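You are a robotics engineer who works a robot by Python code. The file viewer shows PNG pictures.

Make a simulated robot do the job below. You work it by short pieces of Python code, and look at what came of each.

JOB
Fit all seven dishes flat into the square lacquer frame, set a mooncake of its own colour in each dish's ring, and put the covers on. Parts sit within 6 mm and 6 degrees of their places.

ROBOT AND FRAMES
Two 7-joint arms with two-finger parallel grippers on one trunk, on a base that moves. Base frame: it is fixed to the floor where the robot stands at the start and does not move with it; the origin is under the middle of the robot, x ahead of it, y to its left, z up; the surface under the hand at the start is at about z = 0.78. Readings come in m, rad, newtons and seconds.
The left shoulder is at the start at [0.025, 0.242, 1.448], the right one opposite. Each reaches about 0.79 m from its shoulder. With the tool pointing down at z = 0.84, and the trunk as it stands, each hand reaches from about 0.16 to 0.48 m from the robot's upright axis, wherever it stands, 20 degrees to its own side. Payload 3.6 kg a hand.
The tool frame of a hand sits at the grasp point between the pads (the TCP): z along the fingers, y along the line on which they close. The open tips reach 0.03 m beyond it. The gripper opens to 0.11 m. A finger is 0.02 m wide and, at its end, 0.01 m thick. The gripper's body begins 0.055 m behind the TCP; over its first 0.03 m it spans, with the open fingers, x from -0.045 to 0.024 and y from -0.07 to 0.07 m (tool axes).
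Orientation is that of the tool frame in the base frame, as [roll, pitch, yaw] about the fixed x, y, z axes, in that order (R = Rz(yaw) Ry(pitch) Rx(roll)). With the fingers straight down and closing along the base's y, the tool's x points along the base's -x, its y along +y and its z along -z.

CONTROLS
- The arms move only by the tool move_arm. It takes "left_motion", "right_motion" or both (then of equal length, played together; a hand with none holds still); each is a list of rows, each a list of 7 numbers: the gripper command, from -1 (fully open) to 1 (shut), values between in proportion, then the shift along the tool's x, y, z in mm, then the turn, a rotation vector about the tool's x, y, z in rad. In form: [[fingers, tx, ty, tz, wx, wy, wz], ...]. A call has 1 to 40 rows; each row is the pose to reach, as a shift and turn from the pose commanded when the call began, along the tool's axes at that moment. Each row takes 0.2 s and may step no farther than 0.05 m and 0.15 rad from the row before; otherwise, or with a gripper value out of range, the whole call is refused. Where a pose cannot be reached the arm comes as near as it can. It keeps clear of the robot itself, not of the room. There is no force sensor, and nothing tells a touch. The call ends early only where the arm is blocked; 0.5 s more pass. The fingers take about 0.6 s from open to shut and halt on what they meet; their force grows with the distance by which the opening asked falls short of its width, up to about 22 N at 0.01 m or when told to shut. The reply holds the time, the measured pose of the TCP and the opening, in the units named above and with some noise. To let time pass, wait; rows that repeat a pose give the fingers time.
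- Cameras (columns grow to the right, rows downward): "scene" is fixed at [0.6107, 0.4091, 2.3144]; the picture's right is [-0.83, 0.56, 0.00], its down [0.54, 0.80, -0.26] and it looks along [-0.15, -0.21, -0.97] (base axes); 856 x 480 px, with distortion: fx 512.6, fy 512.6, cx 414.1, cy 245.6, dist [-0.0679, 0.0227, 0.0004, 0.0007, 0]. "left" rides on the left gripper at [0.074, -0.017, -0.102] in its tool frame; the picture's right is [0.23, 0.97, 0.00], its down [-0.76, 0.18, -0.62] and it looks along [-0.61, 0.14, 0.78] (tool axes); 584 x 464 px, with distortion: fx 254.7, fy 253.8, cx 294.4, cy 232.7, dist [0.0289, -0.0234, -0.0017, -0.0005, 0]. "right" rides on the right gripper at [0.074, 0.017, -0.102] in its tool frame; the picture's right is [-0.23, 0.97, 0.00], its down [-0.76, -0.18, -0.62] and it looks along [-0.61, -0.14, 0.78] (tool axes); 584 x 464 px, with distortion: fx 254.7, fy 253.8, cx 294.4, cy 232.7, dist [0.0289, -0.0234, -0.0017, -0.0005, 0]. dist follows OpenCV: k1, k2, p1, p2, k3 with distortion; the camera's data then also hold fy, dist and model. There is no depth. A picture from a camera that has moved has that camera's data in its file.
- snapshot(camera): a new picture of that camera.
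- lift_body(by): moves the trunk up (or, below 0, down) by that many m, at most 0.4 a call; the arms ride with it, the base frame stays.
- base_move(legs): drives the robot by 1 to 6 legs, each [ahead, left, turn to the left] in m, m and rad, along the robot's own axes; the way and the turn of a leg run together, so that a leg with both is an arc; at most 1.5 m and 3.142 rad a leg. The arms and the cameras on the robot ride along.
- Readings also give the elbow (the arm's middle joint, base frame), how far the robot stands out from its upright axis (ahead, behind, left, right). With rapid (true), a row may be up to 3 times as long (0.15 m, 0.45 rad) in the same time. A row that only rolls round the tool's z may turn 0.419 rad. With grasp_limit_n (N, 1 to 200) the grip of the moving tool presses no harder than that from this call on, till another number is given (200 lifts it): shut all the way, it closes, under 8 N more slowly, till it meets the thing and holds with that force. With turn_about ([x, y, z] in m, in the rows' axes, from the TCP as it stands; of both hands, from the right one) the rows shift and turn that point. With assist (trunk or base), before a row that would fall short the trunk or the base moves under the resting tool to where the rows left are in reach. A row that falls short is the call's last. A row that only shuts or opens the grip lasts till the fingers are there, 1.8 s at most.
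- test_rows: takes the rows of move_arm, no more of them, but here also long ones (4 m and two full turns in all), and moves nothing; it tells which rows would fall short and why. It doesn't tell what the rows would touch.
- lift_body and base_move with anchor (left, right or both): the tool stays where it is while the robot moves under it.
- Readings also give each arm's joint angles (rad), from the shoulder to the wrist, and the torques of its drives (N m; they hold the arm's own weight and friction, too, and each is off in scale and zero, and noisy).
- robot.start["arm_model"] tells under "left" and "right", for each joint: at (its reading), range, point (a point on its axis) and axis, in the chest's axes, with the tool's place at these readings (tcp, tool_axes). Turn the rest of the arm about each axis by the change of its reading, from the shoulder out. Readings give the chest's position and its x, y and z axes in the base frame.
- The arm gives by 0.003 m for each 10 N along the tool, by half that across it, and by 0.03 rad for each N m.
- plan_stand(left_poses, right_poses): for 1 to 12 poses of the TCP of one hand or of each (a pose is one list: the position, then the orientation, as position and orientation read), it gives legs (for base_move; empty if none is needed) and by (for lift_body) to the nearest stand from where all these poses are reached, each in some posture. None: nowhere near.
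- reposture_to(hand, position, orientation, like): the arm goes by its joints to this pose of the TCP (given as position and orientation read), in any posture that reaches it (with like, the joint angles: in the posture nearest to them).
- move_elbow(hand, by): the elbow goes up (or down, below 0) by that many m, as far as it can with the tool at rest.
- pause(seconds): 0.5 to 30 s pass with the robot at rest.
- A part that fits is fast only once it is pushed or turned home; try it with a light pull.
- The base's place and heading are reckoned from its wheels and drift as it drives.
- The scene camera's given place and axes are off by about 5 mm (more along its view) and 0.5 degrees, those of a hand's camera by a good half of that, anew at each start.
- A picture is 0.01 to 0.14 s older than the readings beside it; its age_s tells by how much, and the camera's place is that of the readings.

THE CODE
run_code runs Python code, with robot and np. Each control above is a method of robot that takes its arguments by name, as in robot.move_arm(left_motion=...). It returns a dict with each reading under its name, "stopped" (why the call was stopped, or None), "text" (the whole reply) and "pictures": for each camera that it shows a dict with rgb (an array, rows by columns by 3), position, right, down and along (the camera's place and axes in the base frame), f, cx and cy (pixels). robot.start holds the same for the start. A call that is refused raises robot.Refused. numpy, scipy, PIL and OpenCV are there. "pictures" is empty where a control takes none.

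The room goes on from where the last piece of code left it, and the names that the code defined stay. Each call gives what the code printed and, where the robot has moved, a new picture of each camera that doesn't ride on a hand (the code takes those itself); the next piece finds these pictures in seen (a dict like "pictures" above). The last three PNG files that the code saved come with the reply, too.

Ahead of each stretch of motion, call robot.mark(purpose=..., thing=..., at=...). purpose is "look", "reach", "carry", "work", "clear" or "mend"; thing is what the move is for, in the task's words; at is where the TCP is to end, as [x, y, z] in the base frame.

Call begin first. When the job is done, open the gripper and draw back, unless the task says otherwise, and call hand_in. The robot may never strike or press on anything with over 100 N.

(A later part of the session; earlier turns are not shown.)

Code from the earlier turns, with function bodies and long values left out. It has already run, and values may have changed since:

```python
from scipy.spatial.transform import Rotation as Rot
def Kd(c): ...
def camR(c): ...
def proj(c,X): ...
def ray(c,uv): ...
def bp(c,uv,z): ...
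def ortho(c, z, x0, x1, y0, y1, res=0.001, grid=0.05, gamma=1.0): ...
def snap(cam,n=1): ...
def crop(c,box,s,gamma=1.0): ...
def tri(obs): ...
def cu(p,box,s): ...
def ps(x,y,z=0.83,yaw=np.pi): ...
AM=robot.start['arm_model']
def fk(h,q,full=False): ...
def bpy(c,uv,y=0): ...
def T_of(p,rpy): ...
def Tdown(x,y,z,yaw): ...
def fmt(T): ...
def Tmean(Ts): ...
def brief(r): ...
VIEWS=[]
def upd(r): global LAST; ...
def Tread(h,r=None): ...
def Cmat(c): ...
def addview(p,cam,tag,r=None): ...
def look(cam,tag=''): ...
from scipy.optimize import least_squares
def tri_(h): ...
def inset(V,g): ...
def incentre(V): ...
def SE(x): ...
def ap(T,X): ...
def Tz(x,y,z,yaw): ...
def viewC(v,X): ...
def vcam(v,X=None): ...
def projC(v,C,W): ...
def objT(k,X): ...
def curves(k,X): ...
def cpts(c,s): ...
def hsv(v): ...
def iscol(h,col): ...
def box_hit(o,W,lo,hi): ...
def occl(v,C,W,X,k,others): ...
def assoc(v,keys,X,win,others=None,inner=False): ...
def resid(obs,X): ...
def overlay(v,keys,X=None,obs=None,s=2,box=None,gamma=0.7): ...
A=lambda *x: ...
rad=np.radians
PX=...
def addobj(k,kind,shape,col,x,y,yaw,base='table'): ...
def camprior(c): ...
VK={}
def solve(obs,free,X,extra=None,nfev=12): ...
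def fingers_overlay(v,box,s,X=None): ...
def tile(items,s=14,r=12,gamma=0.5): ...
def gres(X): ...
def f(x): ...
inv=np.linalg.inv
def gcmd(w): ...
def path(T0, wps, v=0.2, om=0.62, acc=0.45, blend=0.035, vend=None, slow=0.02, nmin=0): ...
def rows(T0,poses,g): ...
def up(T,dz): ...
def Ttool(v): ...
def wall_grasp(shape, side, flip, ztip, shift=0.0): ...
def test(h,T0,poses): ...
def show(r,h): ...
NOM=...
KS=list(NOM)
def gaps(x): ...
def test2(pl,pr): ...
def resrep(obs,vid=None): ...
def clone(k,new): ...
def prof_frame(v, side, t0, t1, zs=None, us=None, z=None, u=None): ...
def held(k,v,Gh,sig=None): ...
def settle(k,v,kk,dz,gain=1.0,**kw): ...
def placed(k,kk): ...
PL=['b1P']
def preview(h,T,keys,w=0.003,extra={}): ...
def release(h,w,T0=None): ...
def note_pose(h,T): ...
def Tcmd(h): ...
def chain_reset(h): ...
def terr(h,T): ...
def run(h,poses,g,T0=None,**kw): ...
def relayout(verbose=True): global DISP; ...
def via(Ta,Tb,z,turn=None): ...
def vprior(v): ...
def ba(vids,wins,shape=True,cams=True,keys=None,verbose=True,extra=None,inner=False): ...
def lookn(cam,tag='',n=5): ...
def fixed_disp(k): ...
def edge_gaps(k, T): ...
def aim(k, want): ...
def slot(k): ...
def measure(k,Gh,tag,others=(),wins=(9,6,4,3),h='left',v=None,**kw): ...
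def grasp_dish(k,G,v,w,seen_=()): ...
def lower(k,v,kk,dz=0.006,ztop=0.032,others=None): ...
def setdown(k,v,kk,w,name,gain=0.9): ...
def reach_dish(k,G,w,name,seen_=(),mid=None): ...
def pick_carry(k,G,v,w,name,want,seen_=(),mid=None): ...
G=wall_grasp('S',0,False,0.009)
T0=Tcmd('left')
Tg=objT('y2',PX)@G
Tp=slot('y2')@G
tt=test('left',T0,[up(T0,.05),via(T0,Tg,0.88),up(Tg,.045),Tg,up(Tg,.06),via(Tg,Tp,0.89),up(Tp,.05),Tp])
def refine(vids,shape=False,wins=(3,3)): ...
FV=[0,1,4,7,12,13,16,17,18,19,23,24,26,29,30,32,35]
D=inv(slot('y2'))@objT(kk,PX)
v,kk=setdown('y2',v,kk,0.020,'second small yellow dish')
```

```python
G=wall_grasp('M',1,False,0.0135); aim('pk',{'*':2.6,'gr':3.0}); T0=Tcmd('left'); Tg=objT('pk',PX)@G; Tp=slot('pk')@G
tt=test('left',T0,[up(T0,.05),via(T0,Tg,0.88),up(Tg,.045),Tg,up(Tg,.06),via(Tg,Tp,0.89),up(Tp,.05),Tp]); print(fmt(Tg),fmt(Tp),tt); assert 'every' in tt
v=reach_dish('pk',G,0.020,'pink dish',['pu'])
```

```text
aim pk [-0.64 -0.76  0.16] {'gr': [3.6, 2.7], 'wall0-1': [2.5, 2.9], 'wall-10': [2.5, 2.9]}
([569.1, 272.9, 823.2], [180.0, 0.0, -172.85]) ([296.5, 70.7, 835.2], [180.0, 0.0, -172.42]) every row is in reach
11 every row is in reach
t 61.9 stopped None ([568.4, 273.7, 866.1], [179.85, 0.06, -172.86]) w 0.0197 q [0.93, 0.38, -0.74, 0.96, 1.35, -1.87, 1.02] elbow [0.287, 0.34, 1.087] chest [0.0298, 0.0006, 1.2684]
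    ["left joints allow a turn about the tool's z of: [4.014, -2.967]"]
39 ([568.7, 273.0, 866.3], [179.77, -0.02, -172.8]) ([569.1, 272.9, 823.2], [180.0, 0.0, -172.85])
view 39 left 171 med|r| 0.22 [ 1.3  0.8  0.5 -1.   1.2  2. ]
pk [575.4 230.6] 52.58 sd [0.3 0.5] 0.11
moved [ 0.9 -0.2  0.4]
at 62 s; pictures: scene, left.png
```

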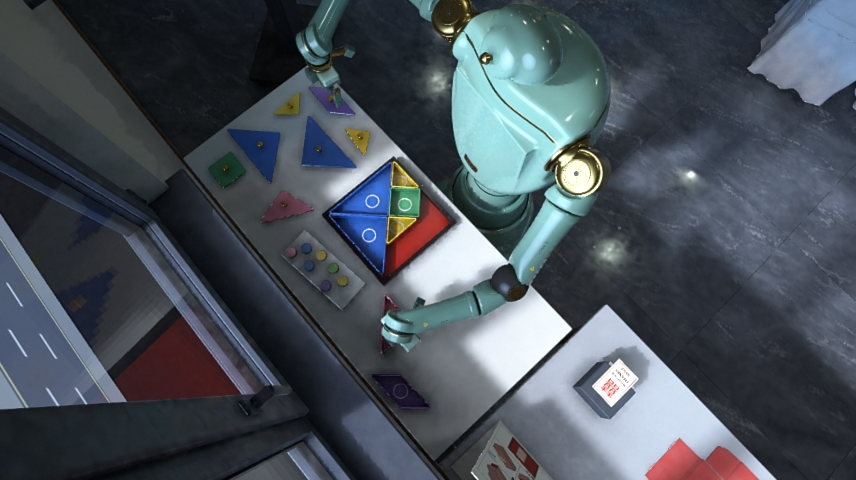

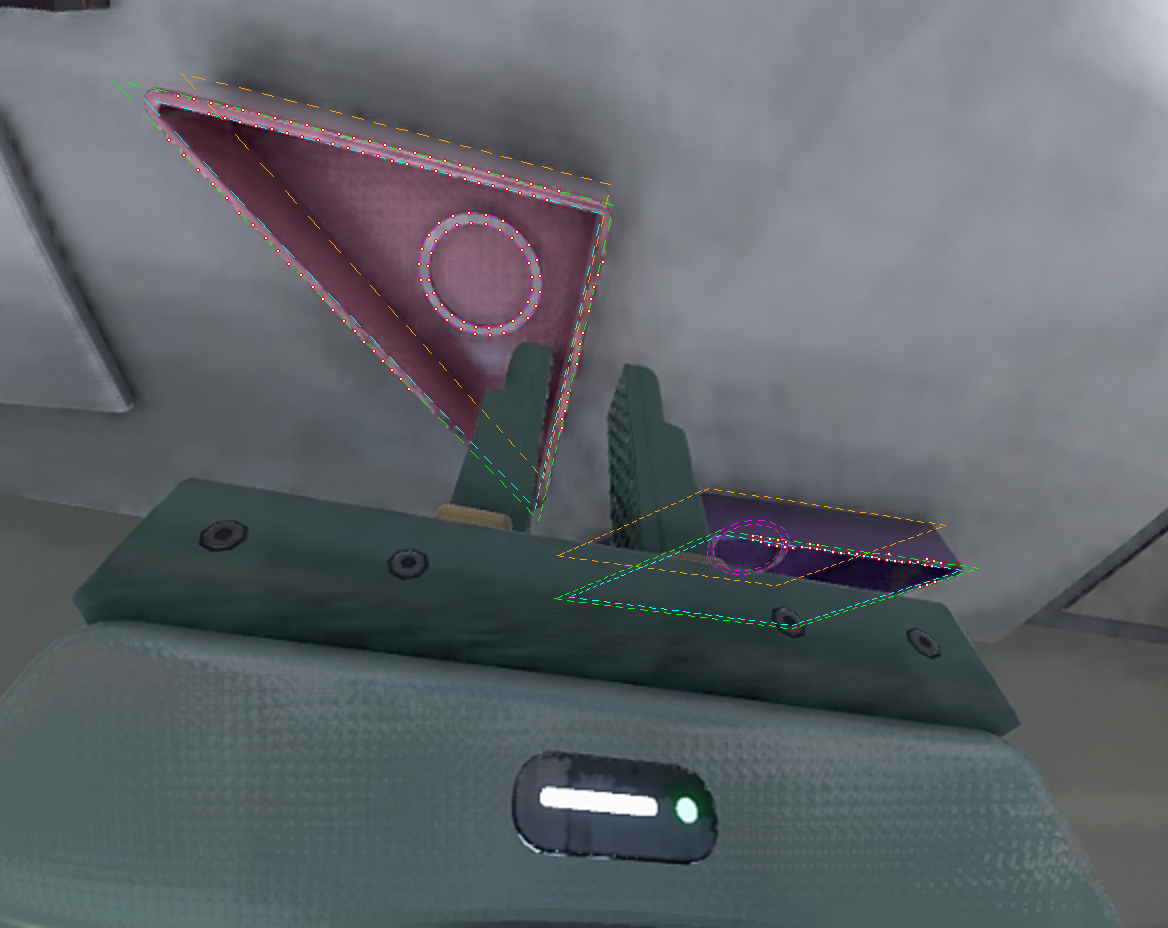

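```python
VK[39]=['pk']; ba([39],[4,3],shape=False,cams=False,keys=['pk'])
v,kk=pick_carry('pk',G,v,0.020,'pink dish',{'*':2.6,'gr':3.0})
```

```text
view 39 left 134 med|r| 0.20 [ 0.6 -0.2  0.2  0.4 -0.1 -0.1]
pk [574.5 229.3] 52.67 sd [0.7 0.7] 0.11
t 63.6 stopped None ([569.1, 272.2, 822.7], [-179.98, 0.34, -172.4]) w 0.003 q [0.93, 0.31, -0.76, 0.77, 1.24, -1.67, 0.88] elbow [0.292, 0.32, 1.08] chest [0.0297, 0.0005, 1.2685]
    ["left joints allow a turn about the tool's z of: [3.84, -2.269]"]
view 40 left 120 med|r| 0.14 [ 0.3 -0.7  0.2  0.5  0.1  0.1]
pk_g [573.7 229.7] 52.61 sd [0.7 0.7] 0.1
40 ([569.7, 272.0, 822.3], [-179.96, 0.36, -172.44]) ([568.9, 271.3, 823.2], [-180.0, 0.0, -172.33]) Gh ([31.2, 28.9, 42.5], [-179.96, 0.36, 134.95]) ([30.0, 30.0, 43.5], [180.0, 0.0, 135.0])
aim pk [-0.64 -0.76  0.16] {'gr': [3.6, 2.7], 'wall0-1': [2.5, 2.9], 'wall-10': [2.5, 2.9]}
every row is in reach
t 66.7 stopped None ([298.2, 71.3, 869.3], [-179.97, 0.46, -172.46]) w 0.003 q [0.55, 0.39, -1.13, 2.04, 1.47, -2.33, 2.26] elbow [0.197, 0.339, 1.006] chest [0.0298, 0.0006, 1.2682]
    ["left joints allow a turn about the tool's z of: [5.236, -1.047]"]
view 41 n 348 med 0.24 corr [-0.1  0.2  0.  -0.8  0.3  1.3] tool ([298.3, 71.7, 869.7], [179.86, 0.42, -172.43]) [('F', 'top', 3, 13), ('F', 'in', 0, 26), ('b1P', 'top', 1, 25), ('b1P', 'top', 2, 7), ('b1P', 'in', 2, 7), ('b1P', 'ro', 0, 9), ('b1P', 'ri', 0, 11), ('b2P', 'top', 2, 23), ('b2P', 'in', 2, 18), ('grP', 'top', 1, 13), ('grP', 'top', 2, 14), ('grP', 'ro', 0, 11), ('grP', 'ri', 0, 11), ('y2P', 'top', 0, 5), ('y2P', 'top', 1, 14), ('y2P', 'in', 0, 5), ('y2P', 'in', 1, 12), ('y2P', 'ro', 0, 9), ('y2P', 'ri', 0, 12)]
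  off slot (local) ([1.1, 0.3, 34.9], [0.02, 0.16, -0.12])  uv [-1.   0.6 34.9] inhand ([30.5, 29.0, 43.1], [179.76, 0.55, 135.1])
  gaps {'gr': [4.0, 3.0], 'wall0-1': [3.2, 3.3], 'wall-10': [1.7, 1.8]}
   ('track err', [0.2, 0.7, -0.6, 3.3, -0.6, 0.7])
at 67 s; pictures: scene, right.png, left.png
```

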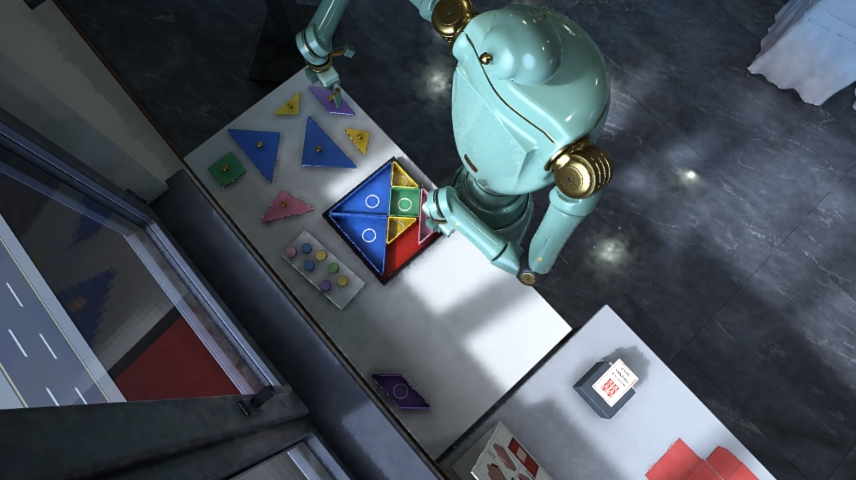

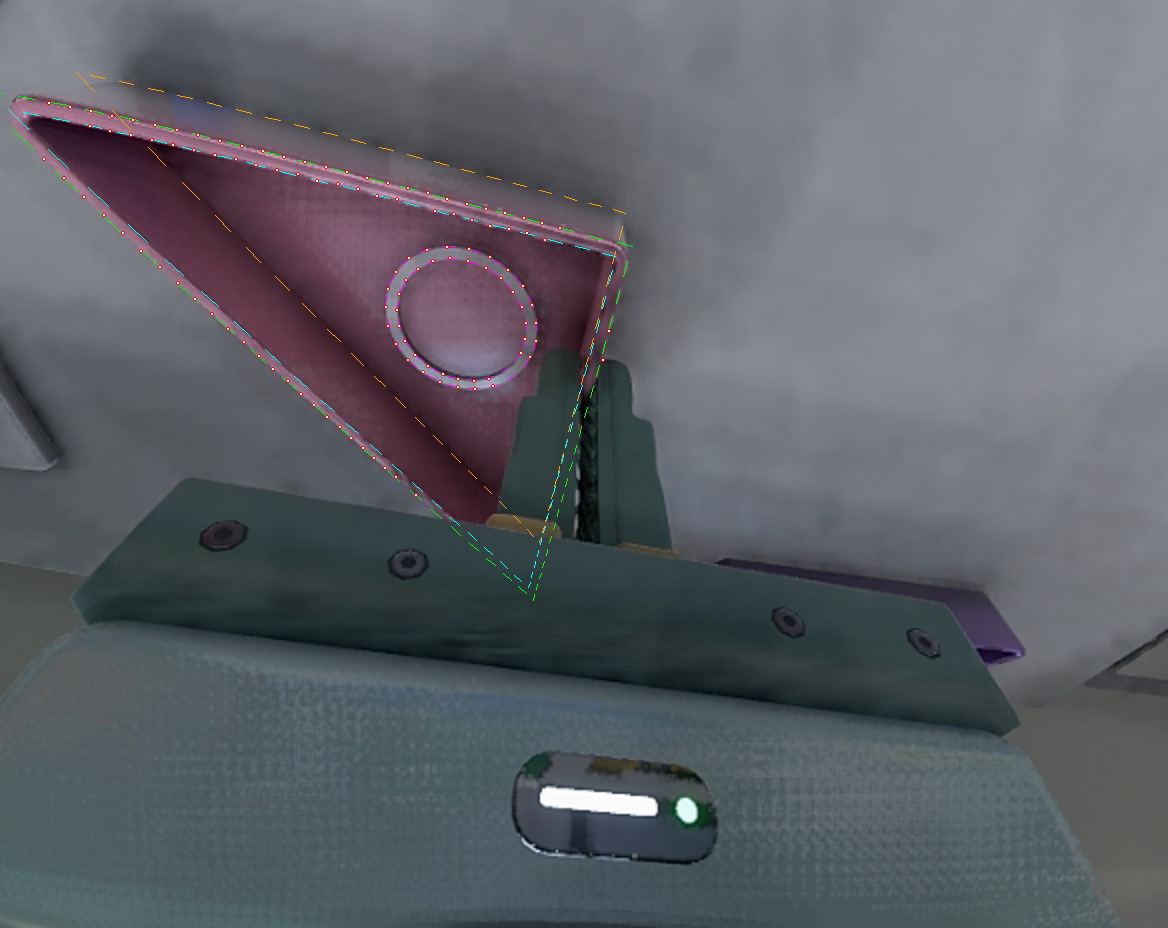

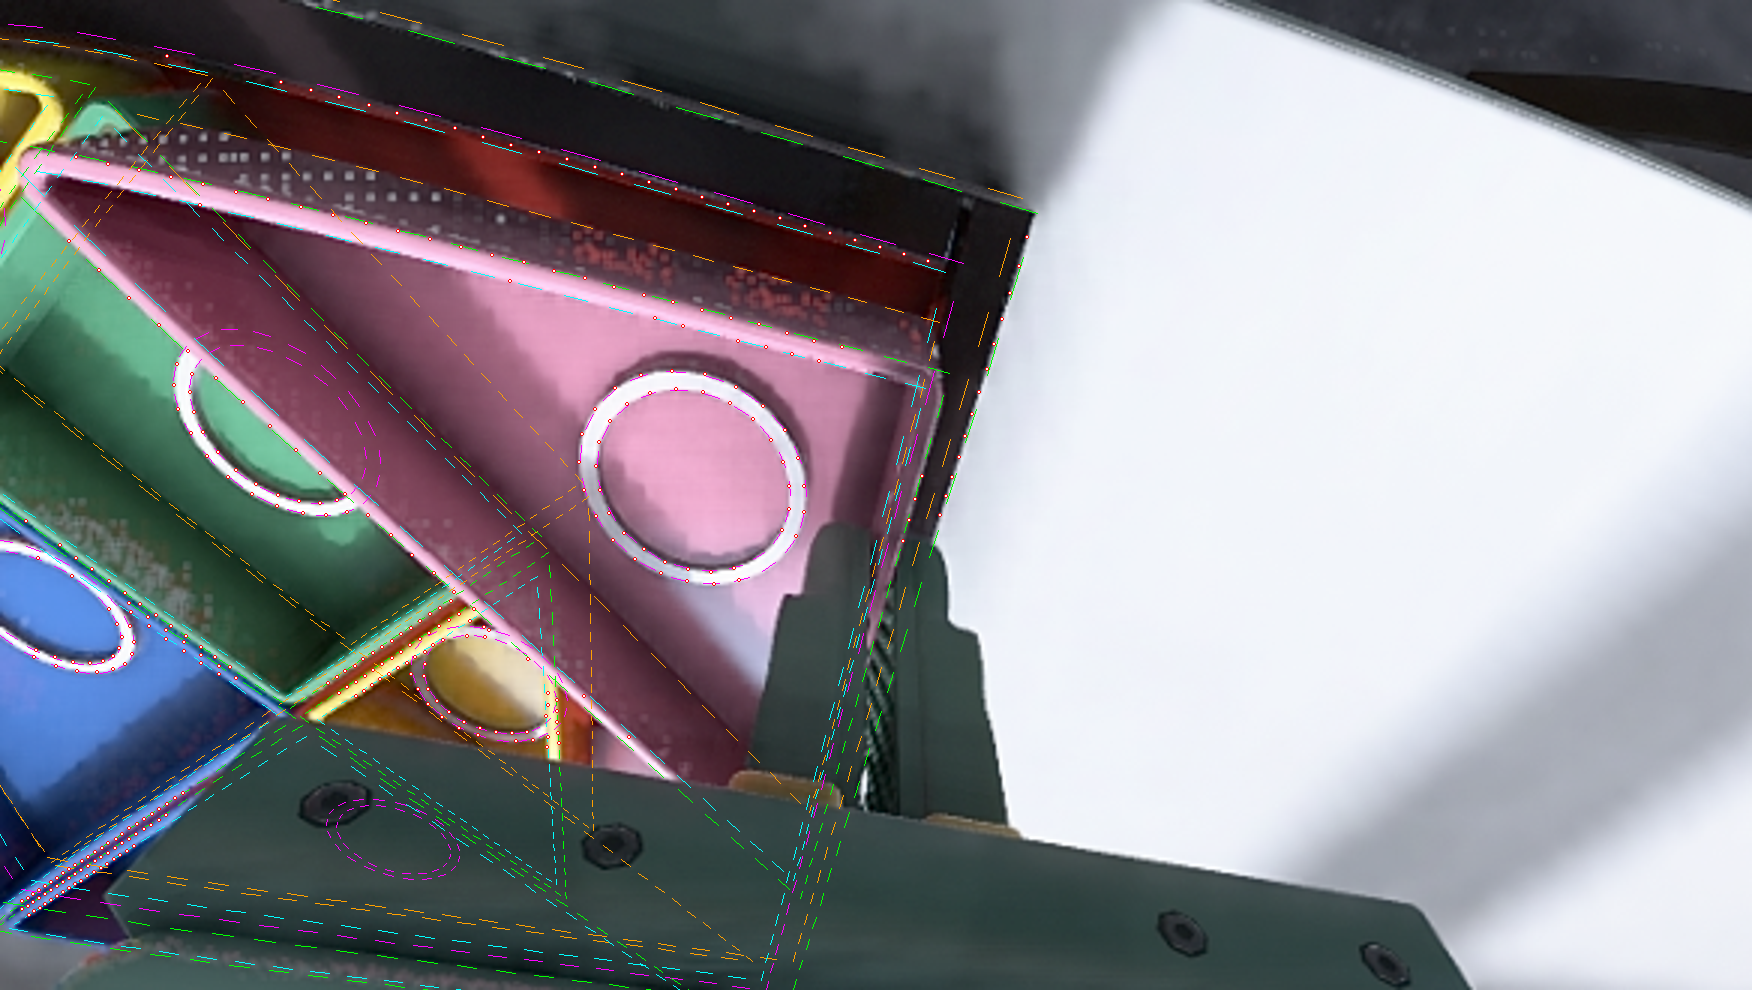

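```python
v,kk=lower('pk',v,kk)
D=inv(slot('pk'))@objT(kk,PX); assert np.linalg.norm(D[:2,3])<0.0025 and abs(D[2,3]-0.006)<0.003
aim('pk',{'*':1.3,'gr':5.0}); v,kk=setdown('pk',v,kk,0.020,'pink dish')
```

```text
t 67.9 stopped None ([296.9, 70.4, 841.3], [179.97, 0.46, -172.35]) w 0.003 q [0.5, 0.39, -1.14, 1.97, 1.33, -2.21, 2.14] elbow [0.183, 0.334, 0.995] chest [0.0298, 0.0005, 1.2682]
    ["left joints allow a turn about the tool's z of: [5.236, -1.222]"]
view 42 n 277 med 0.25 corr [-0.8 -1.  -0.6 -0.3 -0.1  1.2] tool ([297.7, 69.8, 840.0], [179.88, 0.34, -172.39]) [('F', 'top', 3, 11), ('F', 'in', 0, 23), ('b1P', 'top', 1, 12), ('b1P', 'top', 2, 5), ('b1P', 'in', 2, 5), ('b1P', 'ro', 0, 3), ('b1P', 'ri', 0, 4), ('b2P', 'top', 2, 12), ('b2P', 'in', 2, 12), ('grP', 'top', 1, 8), ('grP', 'top', 2, 9), ('grP', 'ro', 0, 21), ('grP', 'ri', 0, 24), ('y2P', 'top', 1, 8), ('y2P', 'in', 1, 5), ('y2P', 'ro', 0, 2), ('y2P', 'ri', 0, 3)]
  off slot (local) ([-0.8, -0.4, 5.2], [0.08, 0.31, -0.18])  uv [ 0.9 -0.3  5.2] inhand ([30.5, 29.1, 43.1], [179.72, 0.62, 135.21])
  gaps {'gr': [3.5, 2.3], 'wall0-1': [2.4, 2.4], 'wall-10': [3.7, 3.6]}
   ('track err', [0.2, 0.1, -1.4, 0.7, 2.7, -0.6])
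aim pk [-2.   -2.1   0.14] {'gr': [5.5, 4.6], 'wall0-1': [1.2, 1.5], 'wall-10': [1.2, 1.5]}
t 69.0 stopped None ([296.0, 72.6, 837.1], [179.68, 0.86, -172.4]) w 0.003 q [0.49, 0.39, -1.14, 1.97, 1.3, -2.2, 2.13] elbow [0.179, 0.335, 0.996] chest [0.0299, 0.0005, 1.2682]
    ["left joints allow a turn about the tool's z of: [5.236, -1.396]"]
view 43 n 275 med 0.27 corr [ 1.8 -0.6 -0.2 -0.2  1.5  1.8] tool ([294.8, 71.8, 836.9], [179.61, 0.7, -172.37]) [('F', 'top', 3, 10), ('b1P', 'top', 1, 12), ('b1P', 'top', 2, 4), ('b1P', 'in', 2, 4), ('b1P', 'ro', 0, 2), ('b2P', 'top', 2, 11), ('b2P', 'in', 2, 11), ('grP', 'top', 1, 7), ('grP', 'top', 2, 7), ('grP', 'top', 3, 18), ('grP', 'in', 3, 14), ('grP', 'ro', 0, 21), ('grP', 'ri', 0, 24), ('y2P', 'top', 1, 6), ('y2P', 'in', 1, 3), ('y2P', 'ri', 0, 2)]
  off slot (local) ([-0.7, 1.1, 2.0], [-0.07, -0.02, -0.17])  uv [-0.3 -1.3  2. ] inhand ([30.4, 29.1, 43.3], [179.58, 0.64, 135.25])
  gaps {'gr': [6.9, 5.8], 'wall0-1': [0.1, -0.0], 'wall-10': [1.2, 1.1]}
   ('track err', [-1.2, 0.3, 0.3, 2.6, 1.5, -2.8])
t 69.7 stopped None ([295.7, 72.7, 837.6], [179.68, 0.63, -172.57]) w 0.02 q [0.49, 0.39, -1.14, 1.97, 1.31, -2.2, 2.13] elbow [0.181, 0.336, 1.0] chest [0.0298, 0.0005, 1.2682]
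    ["left joints allow a turn about the tool's z of: [5.236, -1.396]"]
view 44 left 275 med|r| 0.25 [ 1.3 -1.4 -0.8 -0.3  1.7  1.4]
pkP [299.8  29.9] 52.71 sd [0.1 0.1] 0.08
final pk [-2.2 -2.9] {'gr': [6.1, 5.4], 'wall0-1': [0.3, 0.9], 'wall-10': [0.8, 1.4]}
at 70 s; pictures: scene, left.png
```

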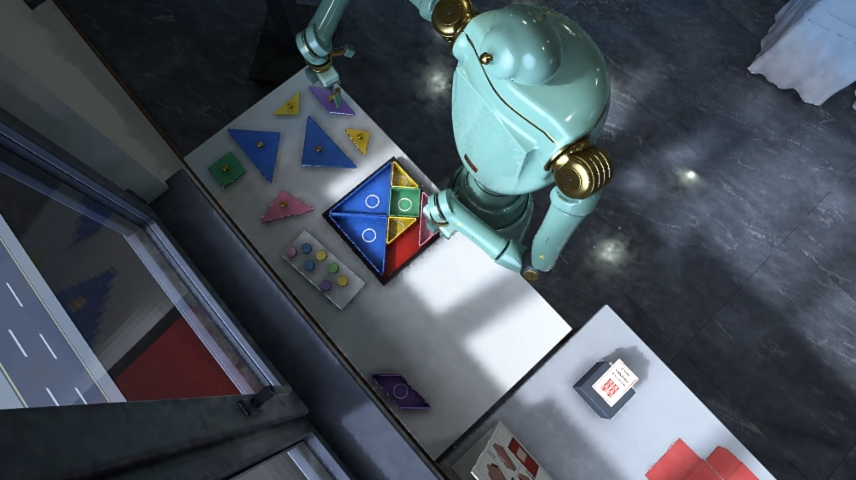

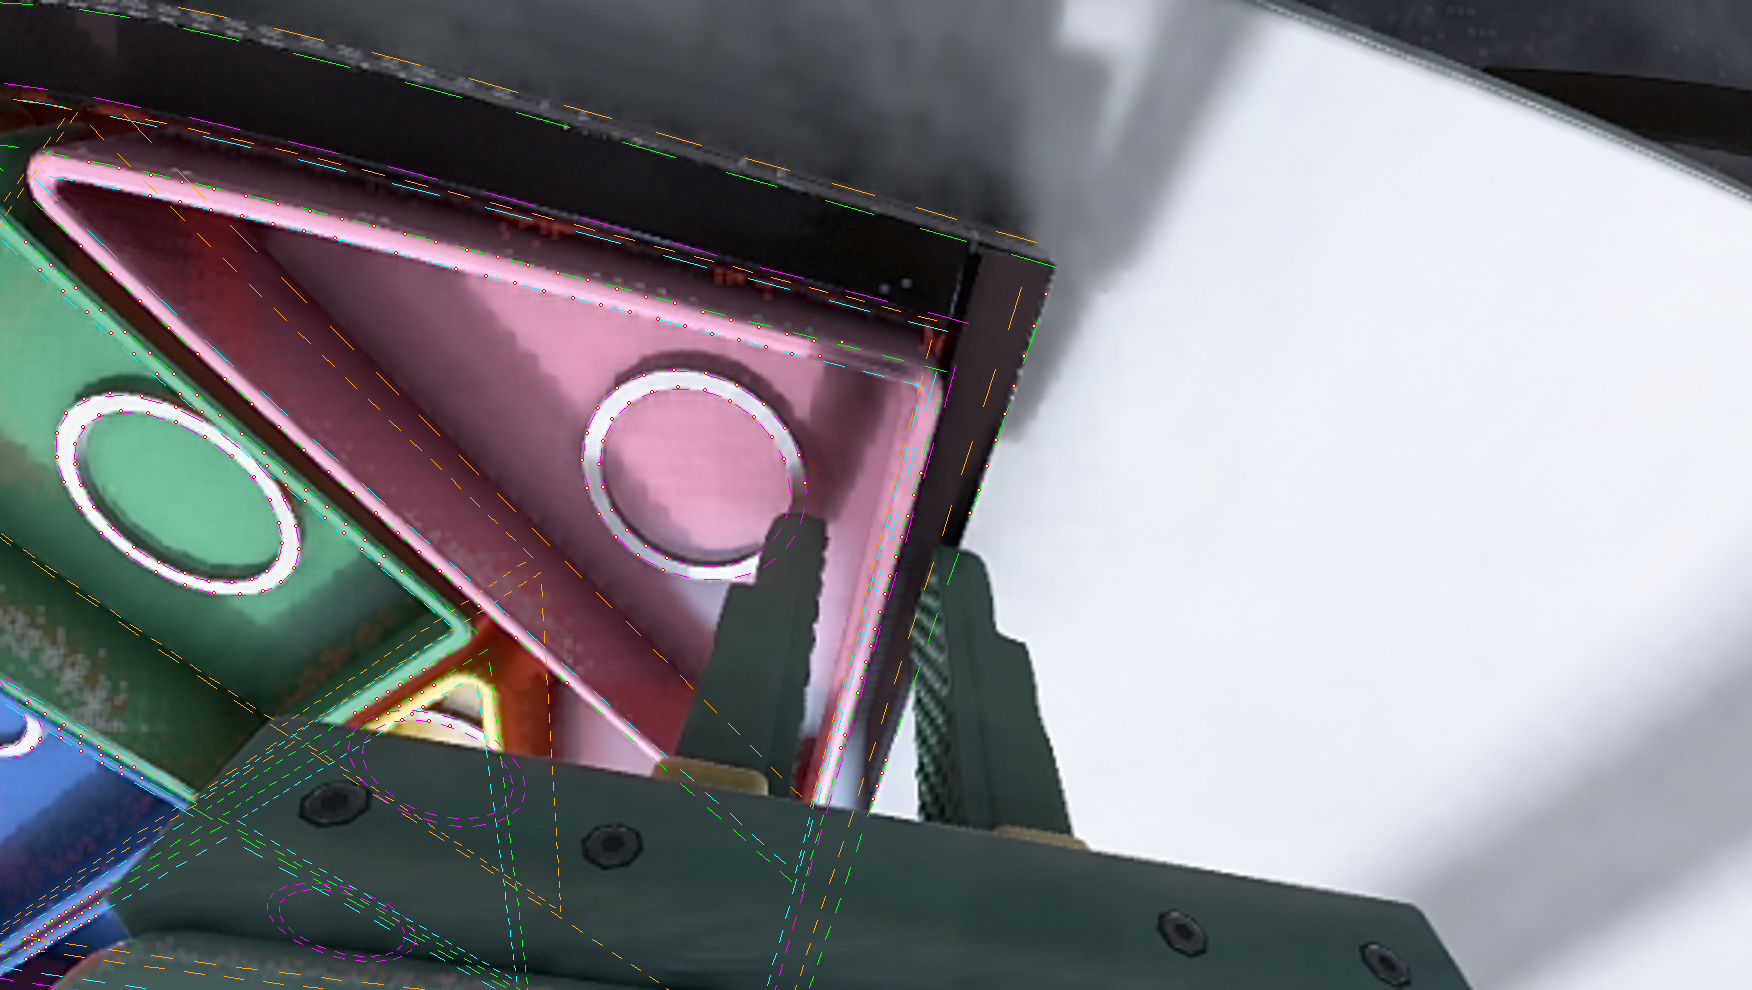

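```python
FV+= [36,38,41,42,44]
refine(FV)
def pl6(T): return np.r_[T[:3,3],Rot.from_matrix(T[:3,:3]).as_euler('xyz')].tolist()
NOM['pu']=(NOM['pu'][0],270); aim('pu',3.3)
VK[39]=['pk','pu']; VK[15]=['b2_g','y2','pu']
ba([0,14,39,2],[4,3],shape=False,cams=False,keys=['pu'])
T0=Tcmd('left')
def chest_at(dz):
    pit=0.013+0.4*dz; T=np.eye(4); T[:3,:3]=Rot.from_euler('y',pit).as_matrix(); T[:3,3]=[0.005+0.14*dz,0,1.448-dz]; return T
def ik(h,Tc,T,q0,elbow_w=0.0):
    lo,hi=np.array(AM[h]['range']).T; Tl=inv(Tc)@T
    def f(q):
        p,R=fk(h,q); return np.r_[(p-Tl[:3,3])*10,Rot.from_matrix(R@Tl[:3,:3].T).as_rotvec()*2,0.01*(q-q0)]
    s=least_squares(f,np.clip(q0,lo+1e-3,hi-1e-3),bounds=(lo,hi)); return s.x,np.linalg.norm(s.fun[:3])/10
for flip in (False,True):
    G=wall_grasp('P',0,flip,0.0135); Tg=objT('pu',PX)@G; Tp=slot('pu')@G; print(fmt(Tg),fmt(Tp))
    print(robot.plan_stand(left_poses=[pl6(Tg),pl6(up(Tg,.05)),pl6(Tp)])['text'])
    print(test('left',T0,[up(T0,.05),via(T0,Tg,0.88),Tg]))
    for dz in (0.31,0.35):
        q=np.array(VIEWS[39]['r']['left_joint angles'])
        for T in (via(T0,Tg,0.88),up(Tg,.045),Tg,via(Tg,Tp,0.89),Tp):
            q,e=ik('left',chest_at(dz),T,q); print('   ',dz,q.round(2),'%.4f'%e)
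```

```text
F [402.5  -48.79 -82.48]
  b1 [0.7 1.2] {'b2': [1.9, 2.4], 'gr': [1.8, 1.4], 'y1': [2.0, 2.7], 'wall10': [2.4, 3.2]}
  b2 [0.4 2.2] {'y2': [2.5, 2.3], 'b1': [2.4, 1.9], 'wall01': [1.2, 1.3]}
  pk [-2.4 -1.9] {'gr': [5.6, 5.1], 'wall0-1': [1.5, 1.7], 'wall-10': [0.8, 1.1]}
  y1 [ 3.  -2.1] {'b1': [2.7, 2.0], 'gr': [2.5, 1.4], 'wall0-1': [1.8, 1.0]}
  gr [ 2.8 -1.3] {'y1': [1.4, 2.5], 'y2': [3.3, 3.6], 'pk': [5.1, 5.6], 'b1': [1.4, 1.8]}
  y2 [1.1 0.1] {'b2': [2.3, 2.5], 'gr': [3.6, 3.3]}
aim pu [-0.47 -0.46 -0.18] {'pk': [3.9, 3.5], 'b2': [3.8, 3.5], 'y2': [3.5, 2.7], 'wall-10': [3.3, 2.8]}
view 0 left 527 med|r| 0.14 [-0.6  0.2 -1.  -0.9 -0.5 -0.8]
view 14 left 237 med|r| 0.52 [ 1.3 -0.8  1.  -2.1 -4.2 -1.3]
view 39 left 168 med|r| 0.25 [ 2.  -0.1  0.2 -0.6 -0.3  2.7]
view 2 scene 879 med|r| 0.31 [0. 0. 0. 0. 0. 0.]
pu [659.6 402.2] -80.06 sd [0.2 0.2] 0.16
([628.8, 396.8, 823.2], [180.0, 0.0, -80.06]) ([418.0, 86.2, 835.2], [-180.0, 0.0, -172.66])
legs: [[0.075, 0.0, 0.0], [0.0, 0.0, -0.262]]
by: -0.1
left hand would fall short: row 3 (row 3: the arm is stretched; short by 0.054 m and 0.192 rad; the last pose is in reach with the trunk moved by -0.2 m; with assist the robot looks for a place from which the rows are in reach)
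    0.31 [ 1.24  0.84 -1.18  1.89  2.   -2.09  2.62] 0.0000
    0.31 [ 1.44  0.56 -1.16  0.65  1.83 -1.88  2.4 ] 0.0000
    0.31 [ 1.39  0.5  -1.18  0.52  1.76 -1.74  2.27] 0.0000
    0.31 [ 1.42  0.75 -1.33  1.61  2.01 -1.98  2.41] 0.0000
    0.31 [ 1.28  0.49 -1.42  1.89  1.85 -2.    2.15] 0.0000
    0.35 [ 1.41  0.87 -1.26  1.93  2.13 -2.11  2.68] 0.0000
    0.35 [ 1.54  0.63 -1.24  0.77  1.96 -1.97  2.5 ] 0.0000
    0.35 [ 1.47  0.6  -1.25  0.71  1.89 -1.84  2.42] 0.0000
    0.35 [ 1.54  0.77 -1.36  1.65  2.13 -2.04  2.48] 0.0000
    0.35 [ 1.39  0.5  -1.41  1.95  1.99 -2.06  2.24] 0.0000
([628.8, 396.8, 823.2], [180.0, 0.0, 99.94]) ([418.0, 86.2, 835.2], [180.0, 0.0, 7.34])
legs: [[0.075, 0.0, 0.0], [0.0, 0.0, -0.262]]
by: -0.1
left hand would fall short: row 3 (row 3: the arm is stretched; short by 0.054 m and 0.157 rad; the last pose is in reach with the trunk moved by -0.2 m; with assist the robot looks for a place from which the rows are in reach)
    0.31 [ 1.12  0.79 -1.01  1.89  2.02 -2.25  1.12] 0.0000
    0.31 [ 1.39  0.53 -0.98  0.65  1.71 -1.95 -0.73] 0.0000
    0.31 [ 1.35  0.48 -1.    0.52  1.63 -1.8  -0.86] 0.0000
    0.31 [ 1.34  0.73 -1.22  1.61  2.01 -2.07 -0.69] 0.0000
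    0.31 [ 1.2   0.47 -1.33  1.89  1.86 -2.1  -0.96] 0.0000
    0.35 [ 1.27  0.83 -1.08  1.93  2.17 -2.28  1.19] 0.0000
    0.35 [ 1.45  0.59 -0.98  0.77  1.81 -2.09 -0.6 ] 0.0000
    0.35 [ 1.39  0.56 -0.99  0.71  1.73 -1.95 -0.7 ] 0.0000
    0.35 [ 1.43  0.75 -1.2   1.65  2.13 -2.18 -0.6 ] 0.0000
    0.35 [ 1.27  0.48 -1.28  1.95  2.01 -2.22 -0.84] 0.0000
at 70 s; pictures: scene
```

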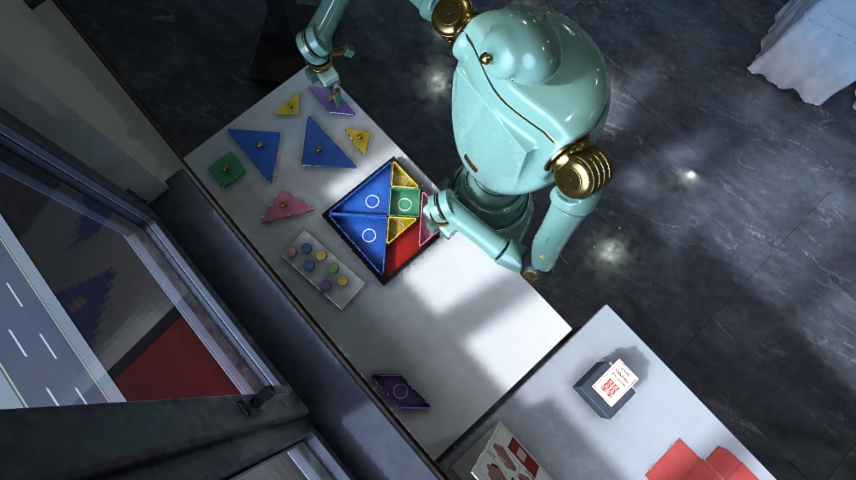

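```python
G=wall_grasp('P',0,False,0.0135); Tg=objT('pu',PX)@G; T0=Tcmd('left')
Tw=Tdown(0.555,0.34,0.89,rad(268))
robot.mark(purpose='reach',thing='purple dish',at=Tg[:3,3].tolist())
pl=path(T0,[up(T0,0.056),Tw],v=0.22,blend=0.028); tt=test('left',T0,pl); print(tt); assert 'every' in tt
r=run('left',pl,gcmd(0.020),T0)
r=upd(robot.lift_body(by=-0.17,anchor='both')); brief(r); chain_reset('left'); chain_reset('right')
v=lookn('left','wait pu'); note_pose('left',Ttool(v)); overlay(v,['pu','F']+PL).save('left.png')
T0=Tcmd('left'); Tp=slot('pu')@G
print(test('left',T0,[up(Tg,.045),Tg,up(Tg,.07),via(Tg,Tp,0.895),up(Tp,.05),Tp]))
```

```text
every row is in reach
t 73.1 stopped None ([555.5, 340.1, 888.6], [179.97, -0.11, -92.02]) w 0.02 q [0.89, 0.51, -0.63, 1.05, 1.42, -1.96, 2.38] elbow [0.271, 0.378, 1.089] chest [0.0301, 0.0005, 1.2683]
    ["left joints allow a turn about the tool's z of: [5.411, -1.745]"]
stopped: None
  time 76.3
  left_position [0.5566, 0.341, 0.8892]
  left_orientation [-3.139, 0.001, -1.61]
  left_width 0.02
  left_joint angles [1.288, 0.857, -0.836, 1.592, 2.143, -2.412, 3.007]
  left_elbow [0.309, 0.463, 1.0014]
  right_position [0.359, -0.4188, 1.029]
  right_orientation [-3.14, 0.0, 3.141]
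  right_width 0.11
  right_joint angles [1.351, 1.583, -0.656, 2.162, 2.841, -2.52, 1.634]
  right_elbow [0.1273, -0.5538, 1.1058]
  trunk travel left (down, up) [-0.211, 0.552]
  robot x, y, heading [-0.0009, -0.0004, -0.001]
  stands out [0.613, 0.27, 0.541, 0.619]
  chest position [0.0852, -0.0007, 1.0978]
  chest axes [[0.9712, 0.0, -0.2382], [0.0, 1.0, 0.0001], [0.2382, -0.0001, 0.9712]]
every row is in reach
at 76 s; pictures: scene, left.png
```

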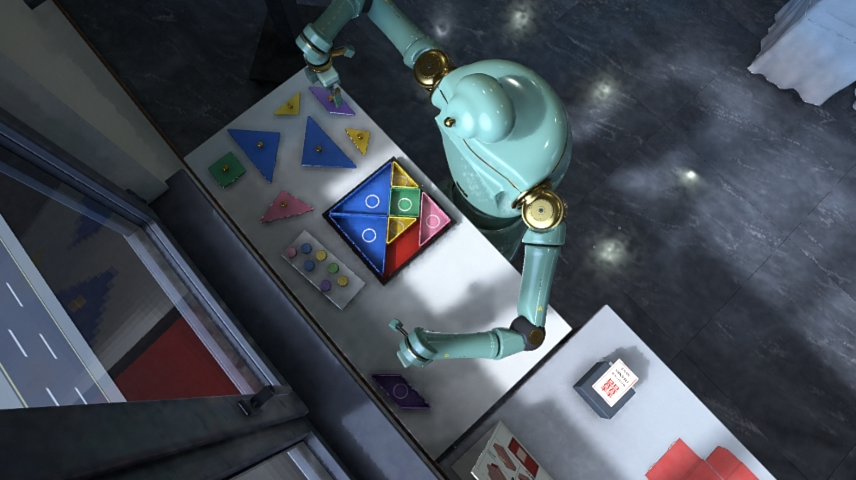

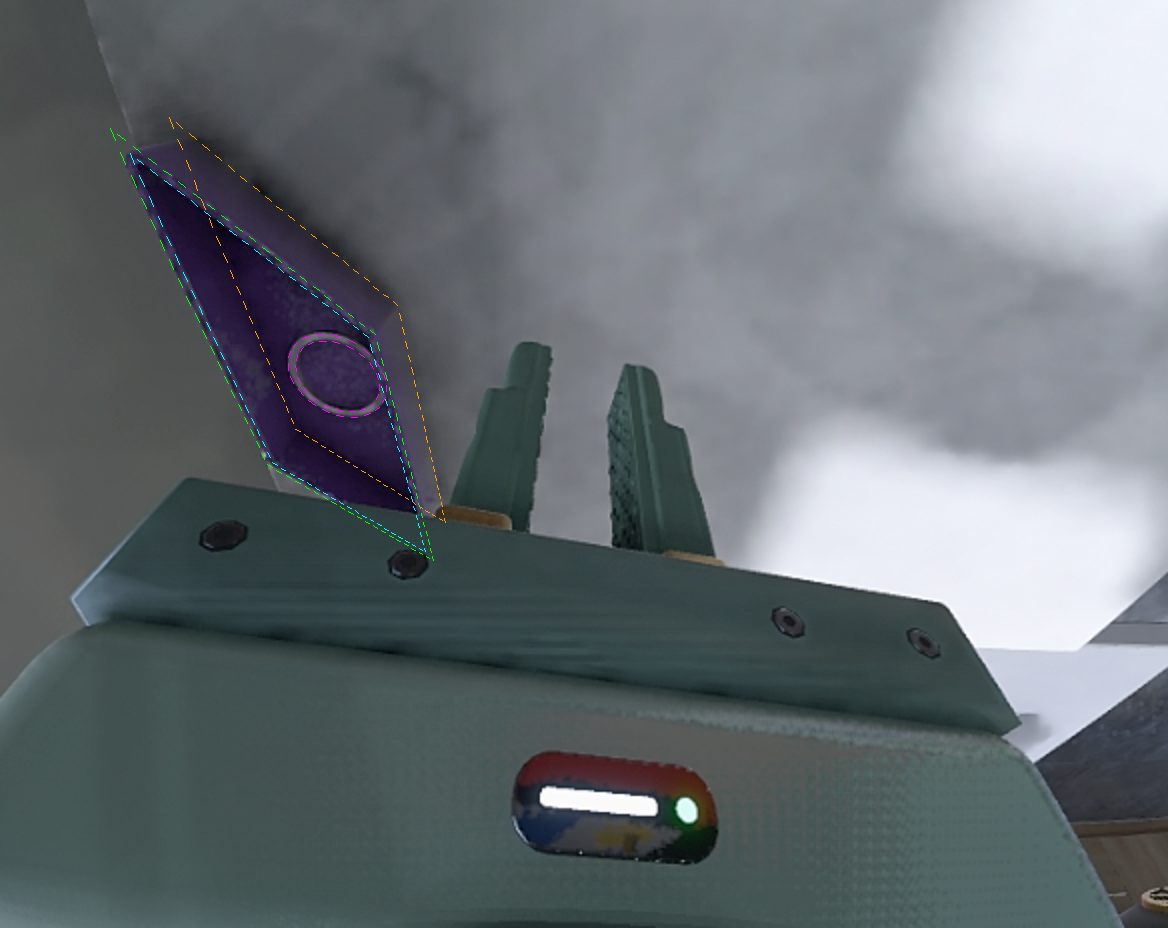

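```python
vs=lookn('scene','low trunk'); cs=vcam(vs)
crop(vs,(150,150,500,480),4,0.6).save('s.png')
crop(VIEWS[0],(380,220,584,464),5,0.5).save('left.png')
crop(VIEWS[7],(0,150,300,464),4,0.5).save('right.png')
```

```text
at 76 s; pictures: s.png, left.png, right.png
```

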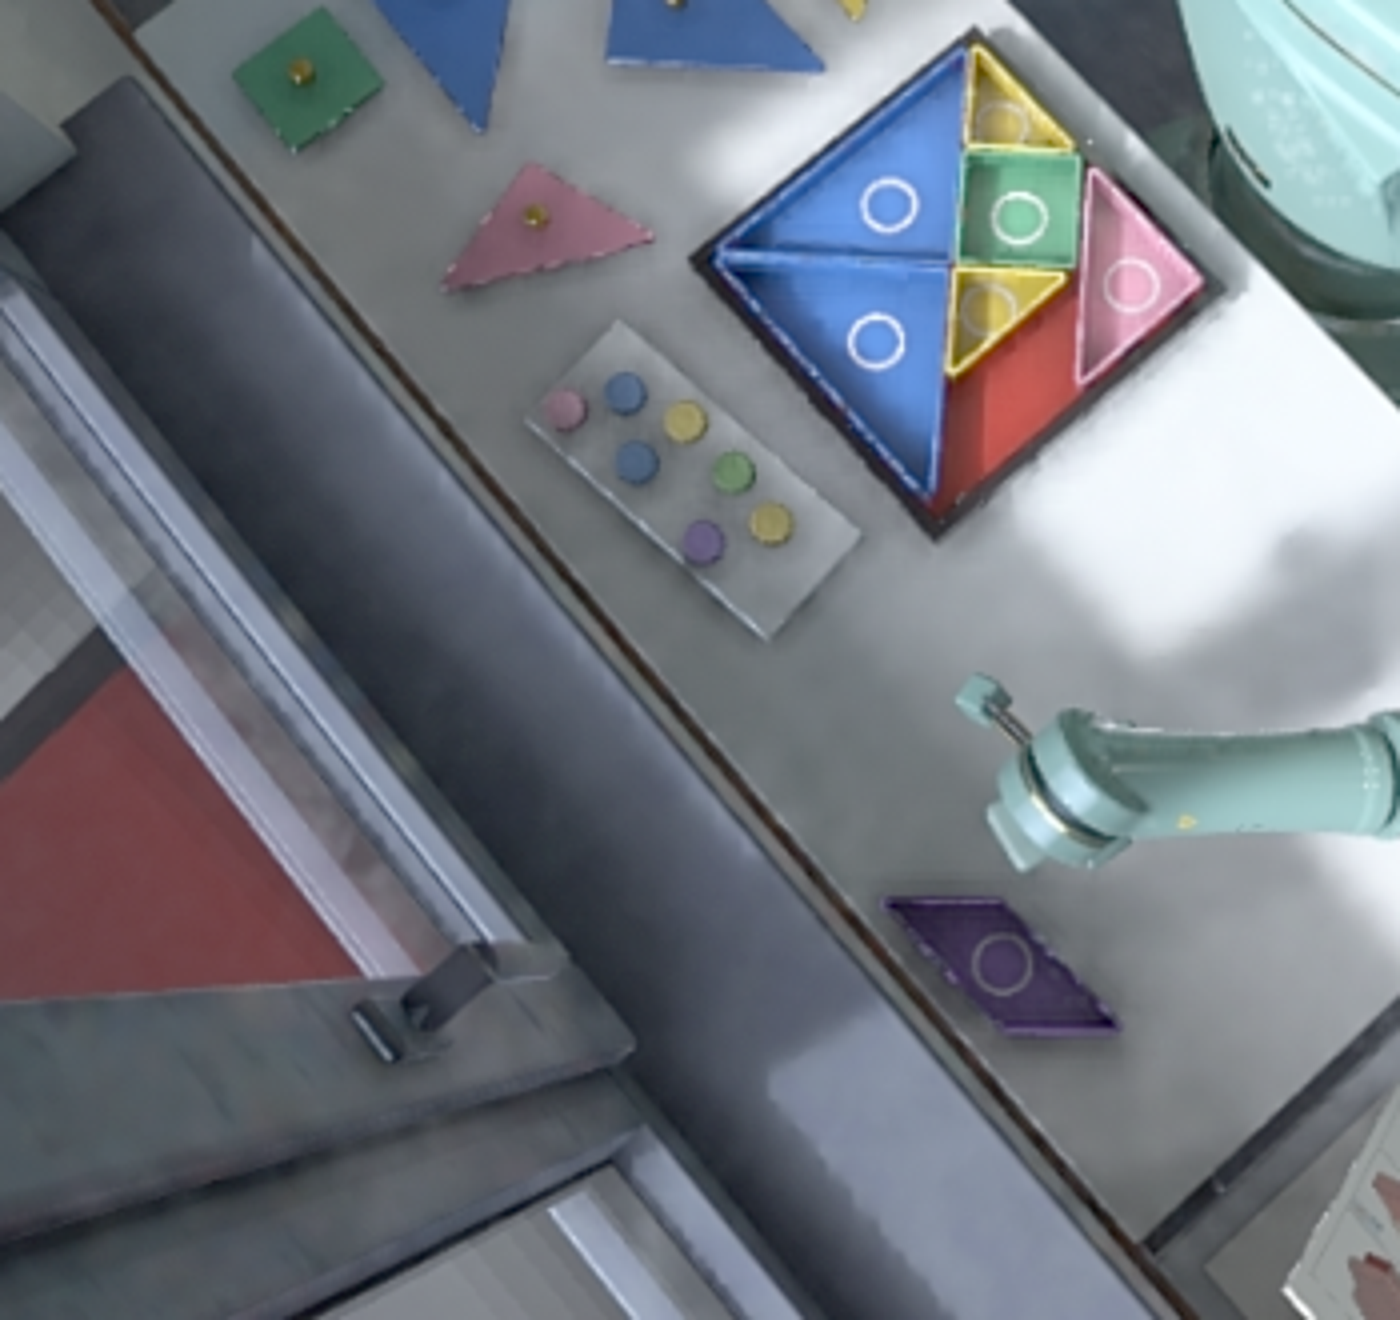

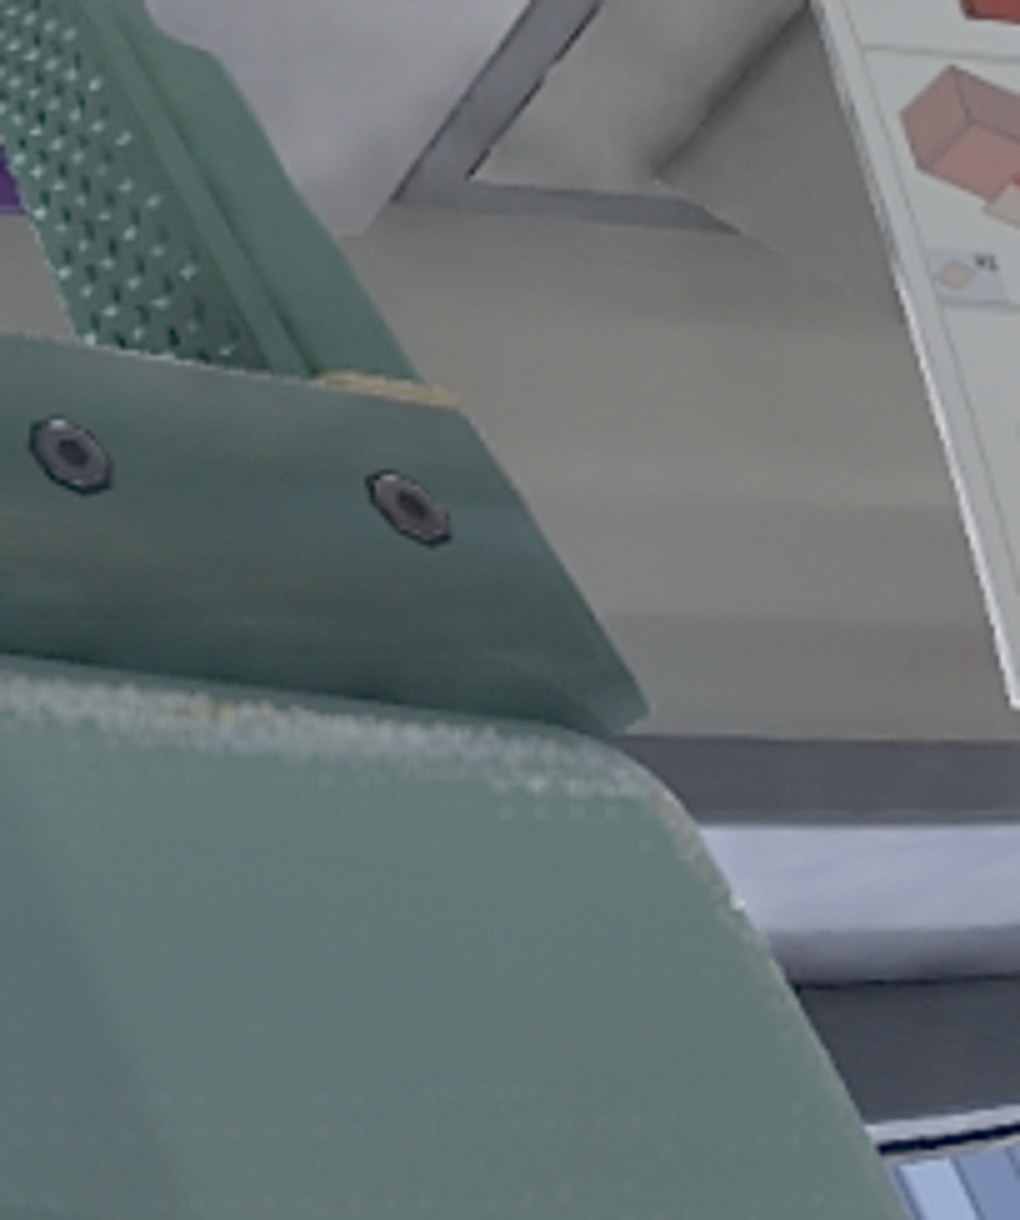

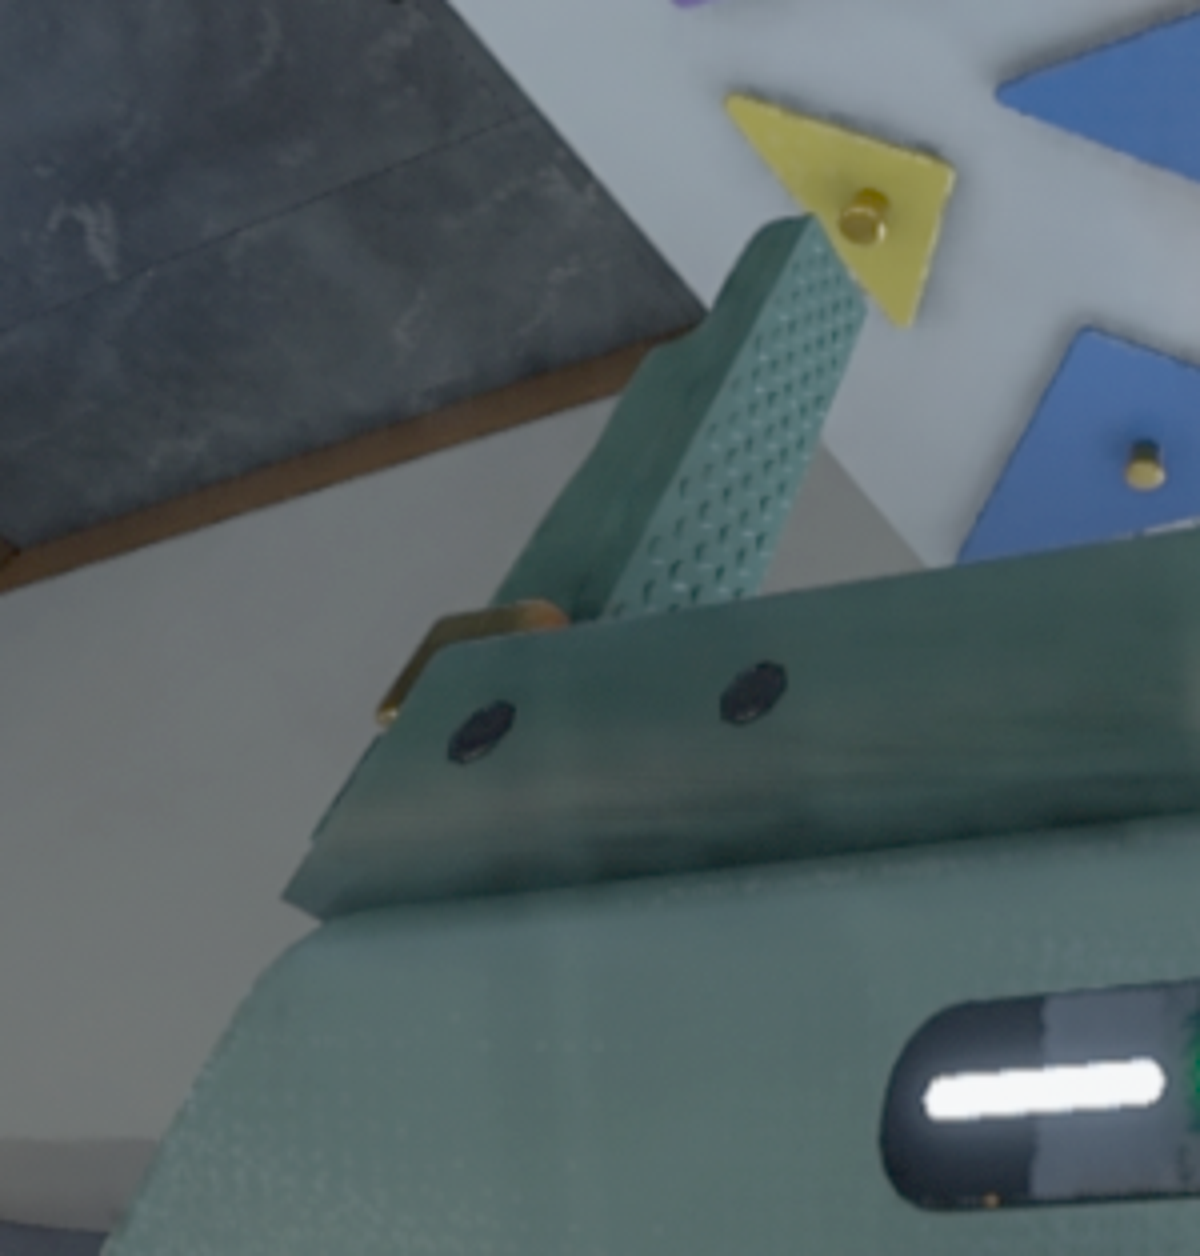

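```python
bb=(150,150); r1,r2=ray(cs,[cu((262,240),bb,4),cu((1000,1118),bb,4)]); nrm=np.cross(r1,r2); TFi=inv(objT('F',PX))
c0=vcam(VIEWS[0])
for p in ((750,822),(950,822)):
    d=ray(c0,[cu(p,(380,220),5)])[0]; t=((cs['position']-c0['position'])@nrm)/(d@nrm); X=c0['position']+t*d; print('sill top',X.round(3),ap(TFi,X).round(3))
vv_=ap(TFi,X)[1]; d=TFi[:3,:3]@ray(c0,[cu((850,738),(380,220),5)])[0]; o=ap(TFi,c0['position']); print('sill bottom',(o+d*(vv_-o[1])/d[1]).round(3))
print('table far edge',ap(TFi,bp(cs,[cu((150,40),bb,4),cu((1150,1245),bb,4)],0.78)).round(3))
print('purple grasp',ap(TFi,Tg[:3,3]).round(3),'green cover',ap(TFi,objT('cgr',PX)[:3,3]).round(3))
cakes={'pink':(566,410),'blueA':(626,393),'blueB':(637,463),'yelA':(686,422),'green':(734,472),'yelB':(771,524),'purple':(704,542)}
for k,p in cakes.items(): X=bp(cs,[cu(p,bb,4)],0.803)[0]; print(k,X.round(4),ap(TFi,X).round(3))
```

```text
sill top [0.685 0.613 1.03 ] [-0.619  0.367  0.251]
sill top [0.676 0.685 1.031] [-0.691  0.367  0.251]
sill bottom [-0.675  0.367  0.224]
table far edge [[ 0.602  0.36   0.   ]
 [-0.626  0.364  0.   ]]
purple grasp [-0.412  0.283  0.043] green cover [0.481 0.283 0.   ]
pink [ 0.7095 -0.1236  0.803 ] [0.114 0.295 0.023]
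blueA [ 0.6644 -0.1093  0.803 ] [0.094 0.252 0.023]
blueB [ 0.6858 -0.0575  0.803 ] [0.046 0.28  0.023]
yelA [ 0.6382 -0.0639  0.803 ] [0.046 0.232 0.023]
green [ 0.6283 -0.0102  0.803 ] [-0.009  0.229  0.023]
yelB [0.6263 0.0393 0.803 ] [-0.058  0.233  0.023]
purple [0.6754 0.0228 0.803 ] [-0.035  0.28   0.023]
at 76 s; pictures: none, as the robot has not moved
```

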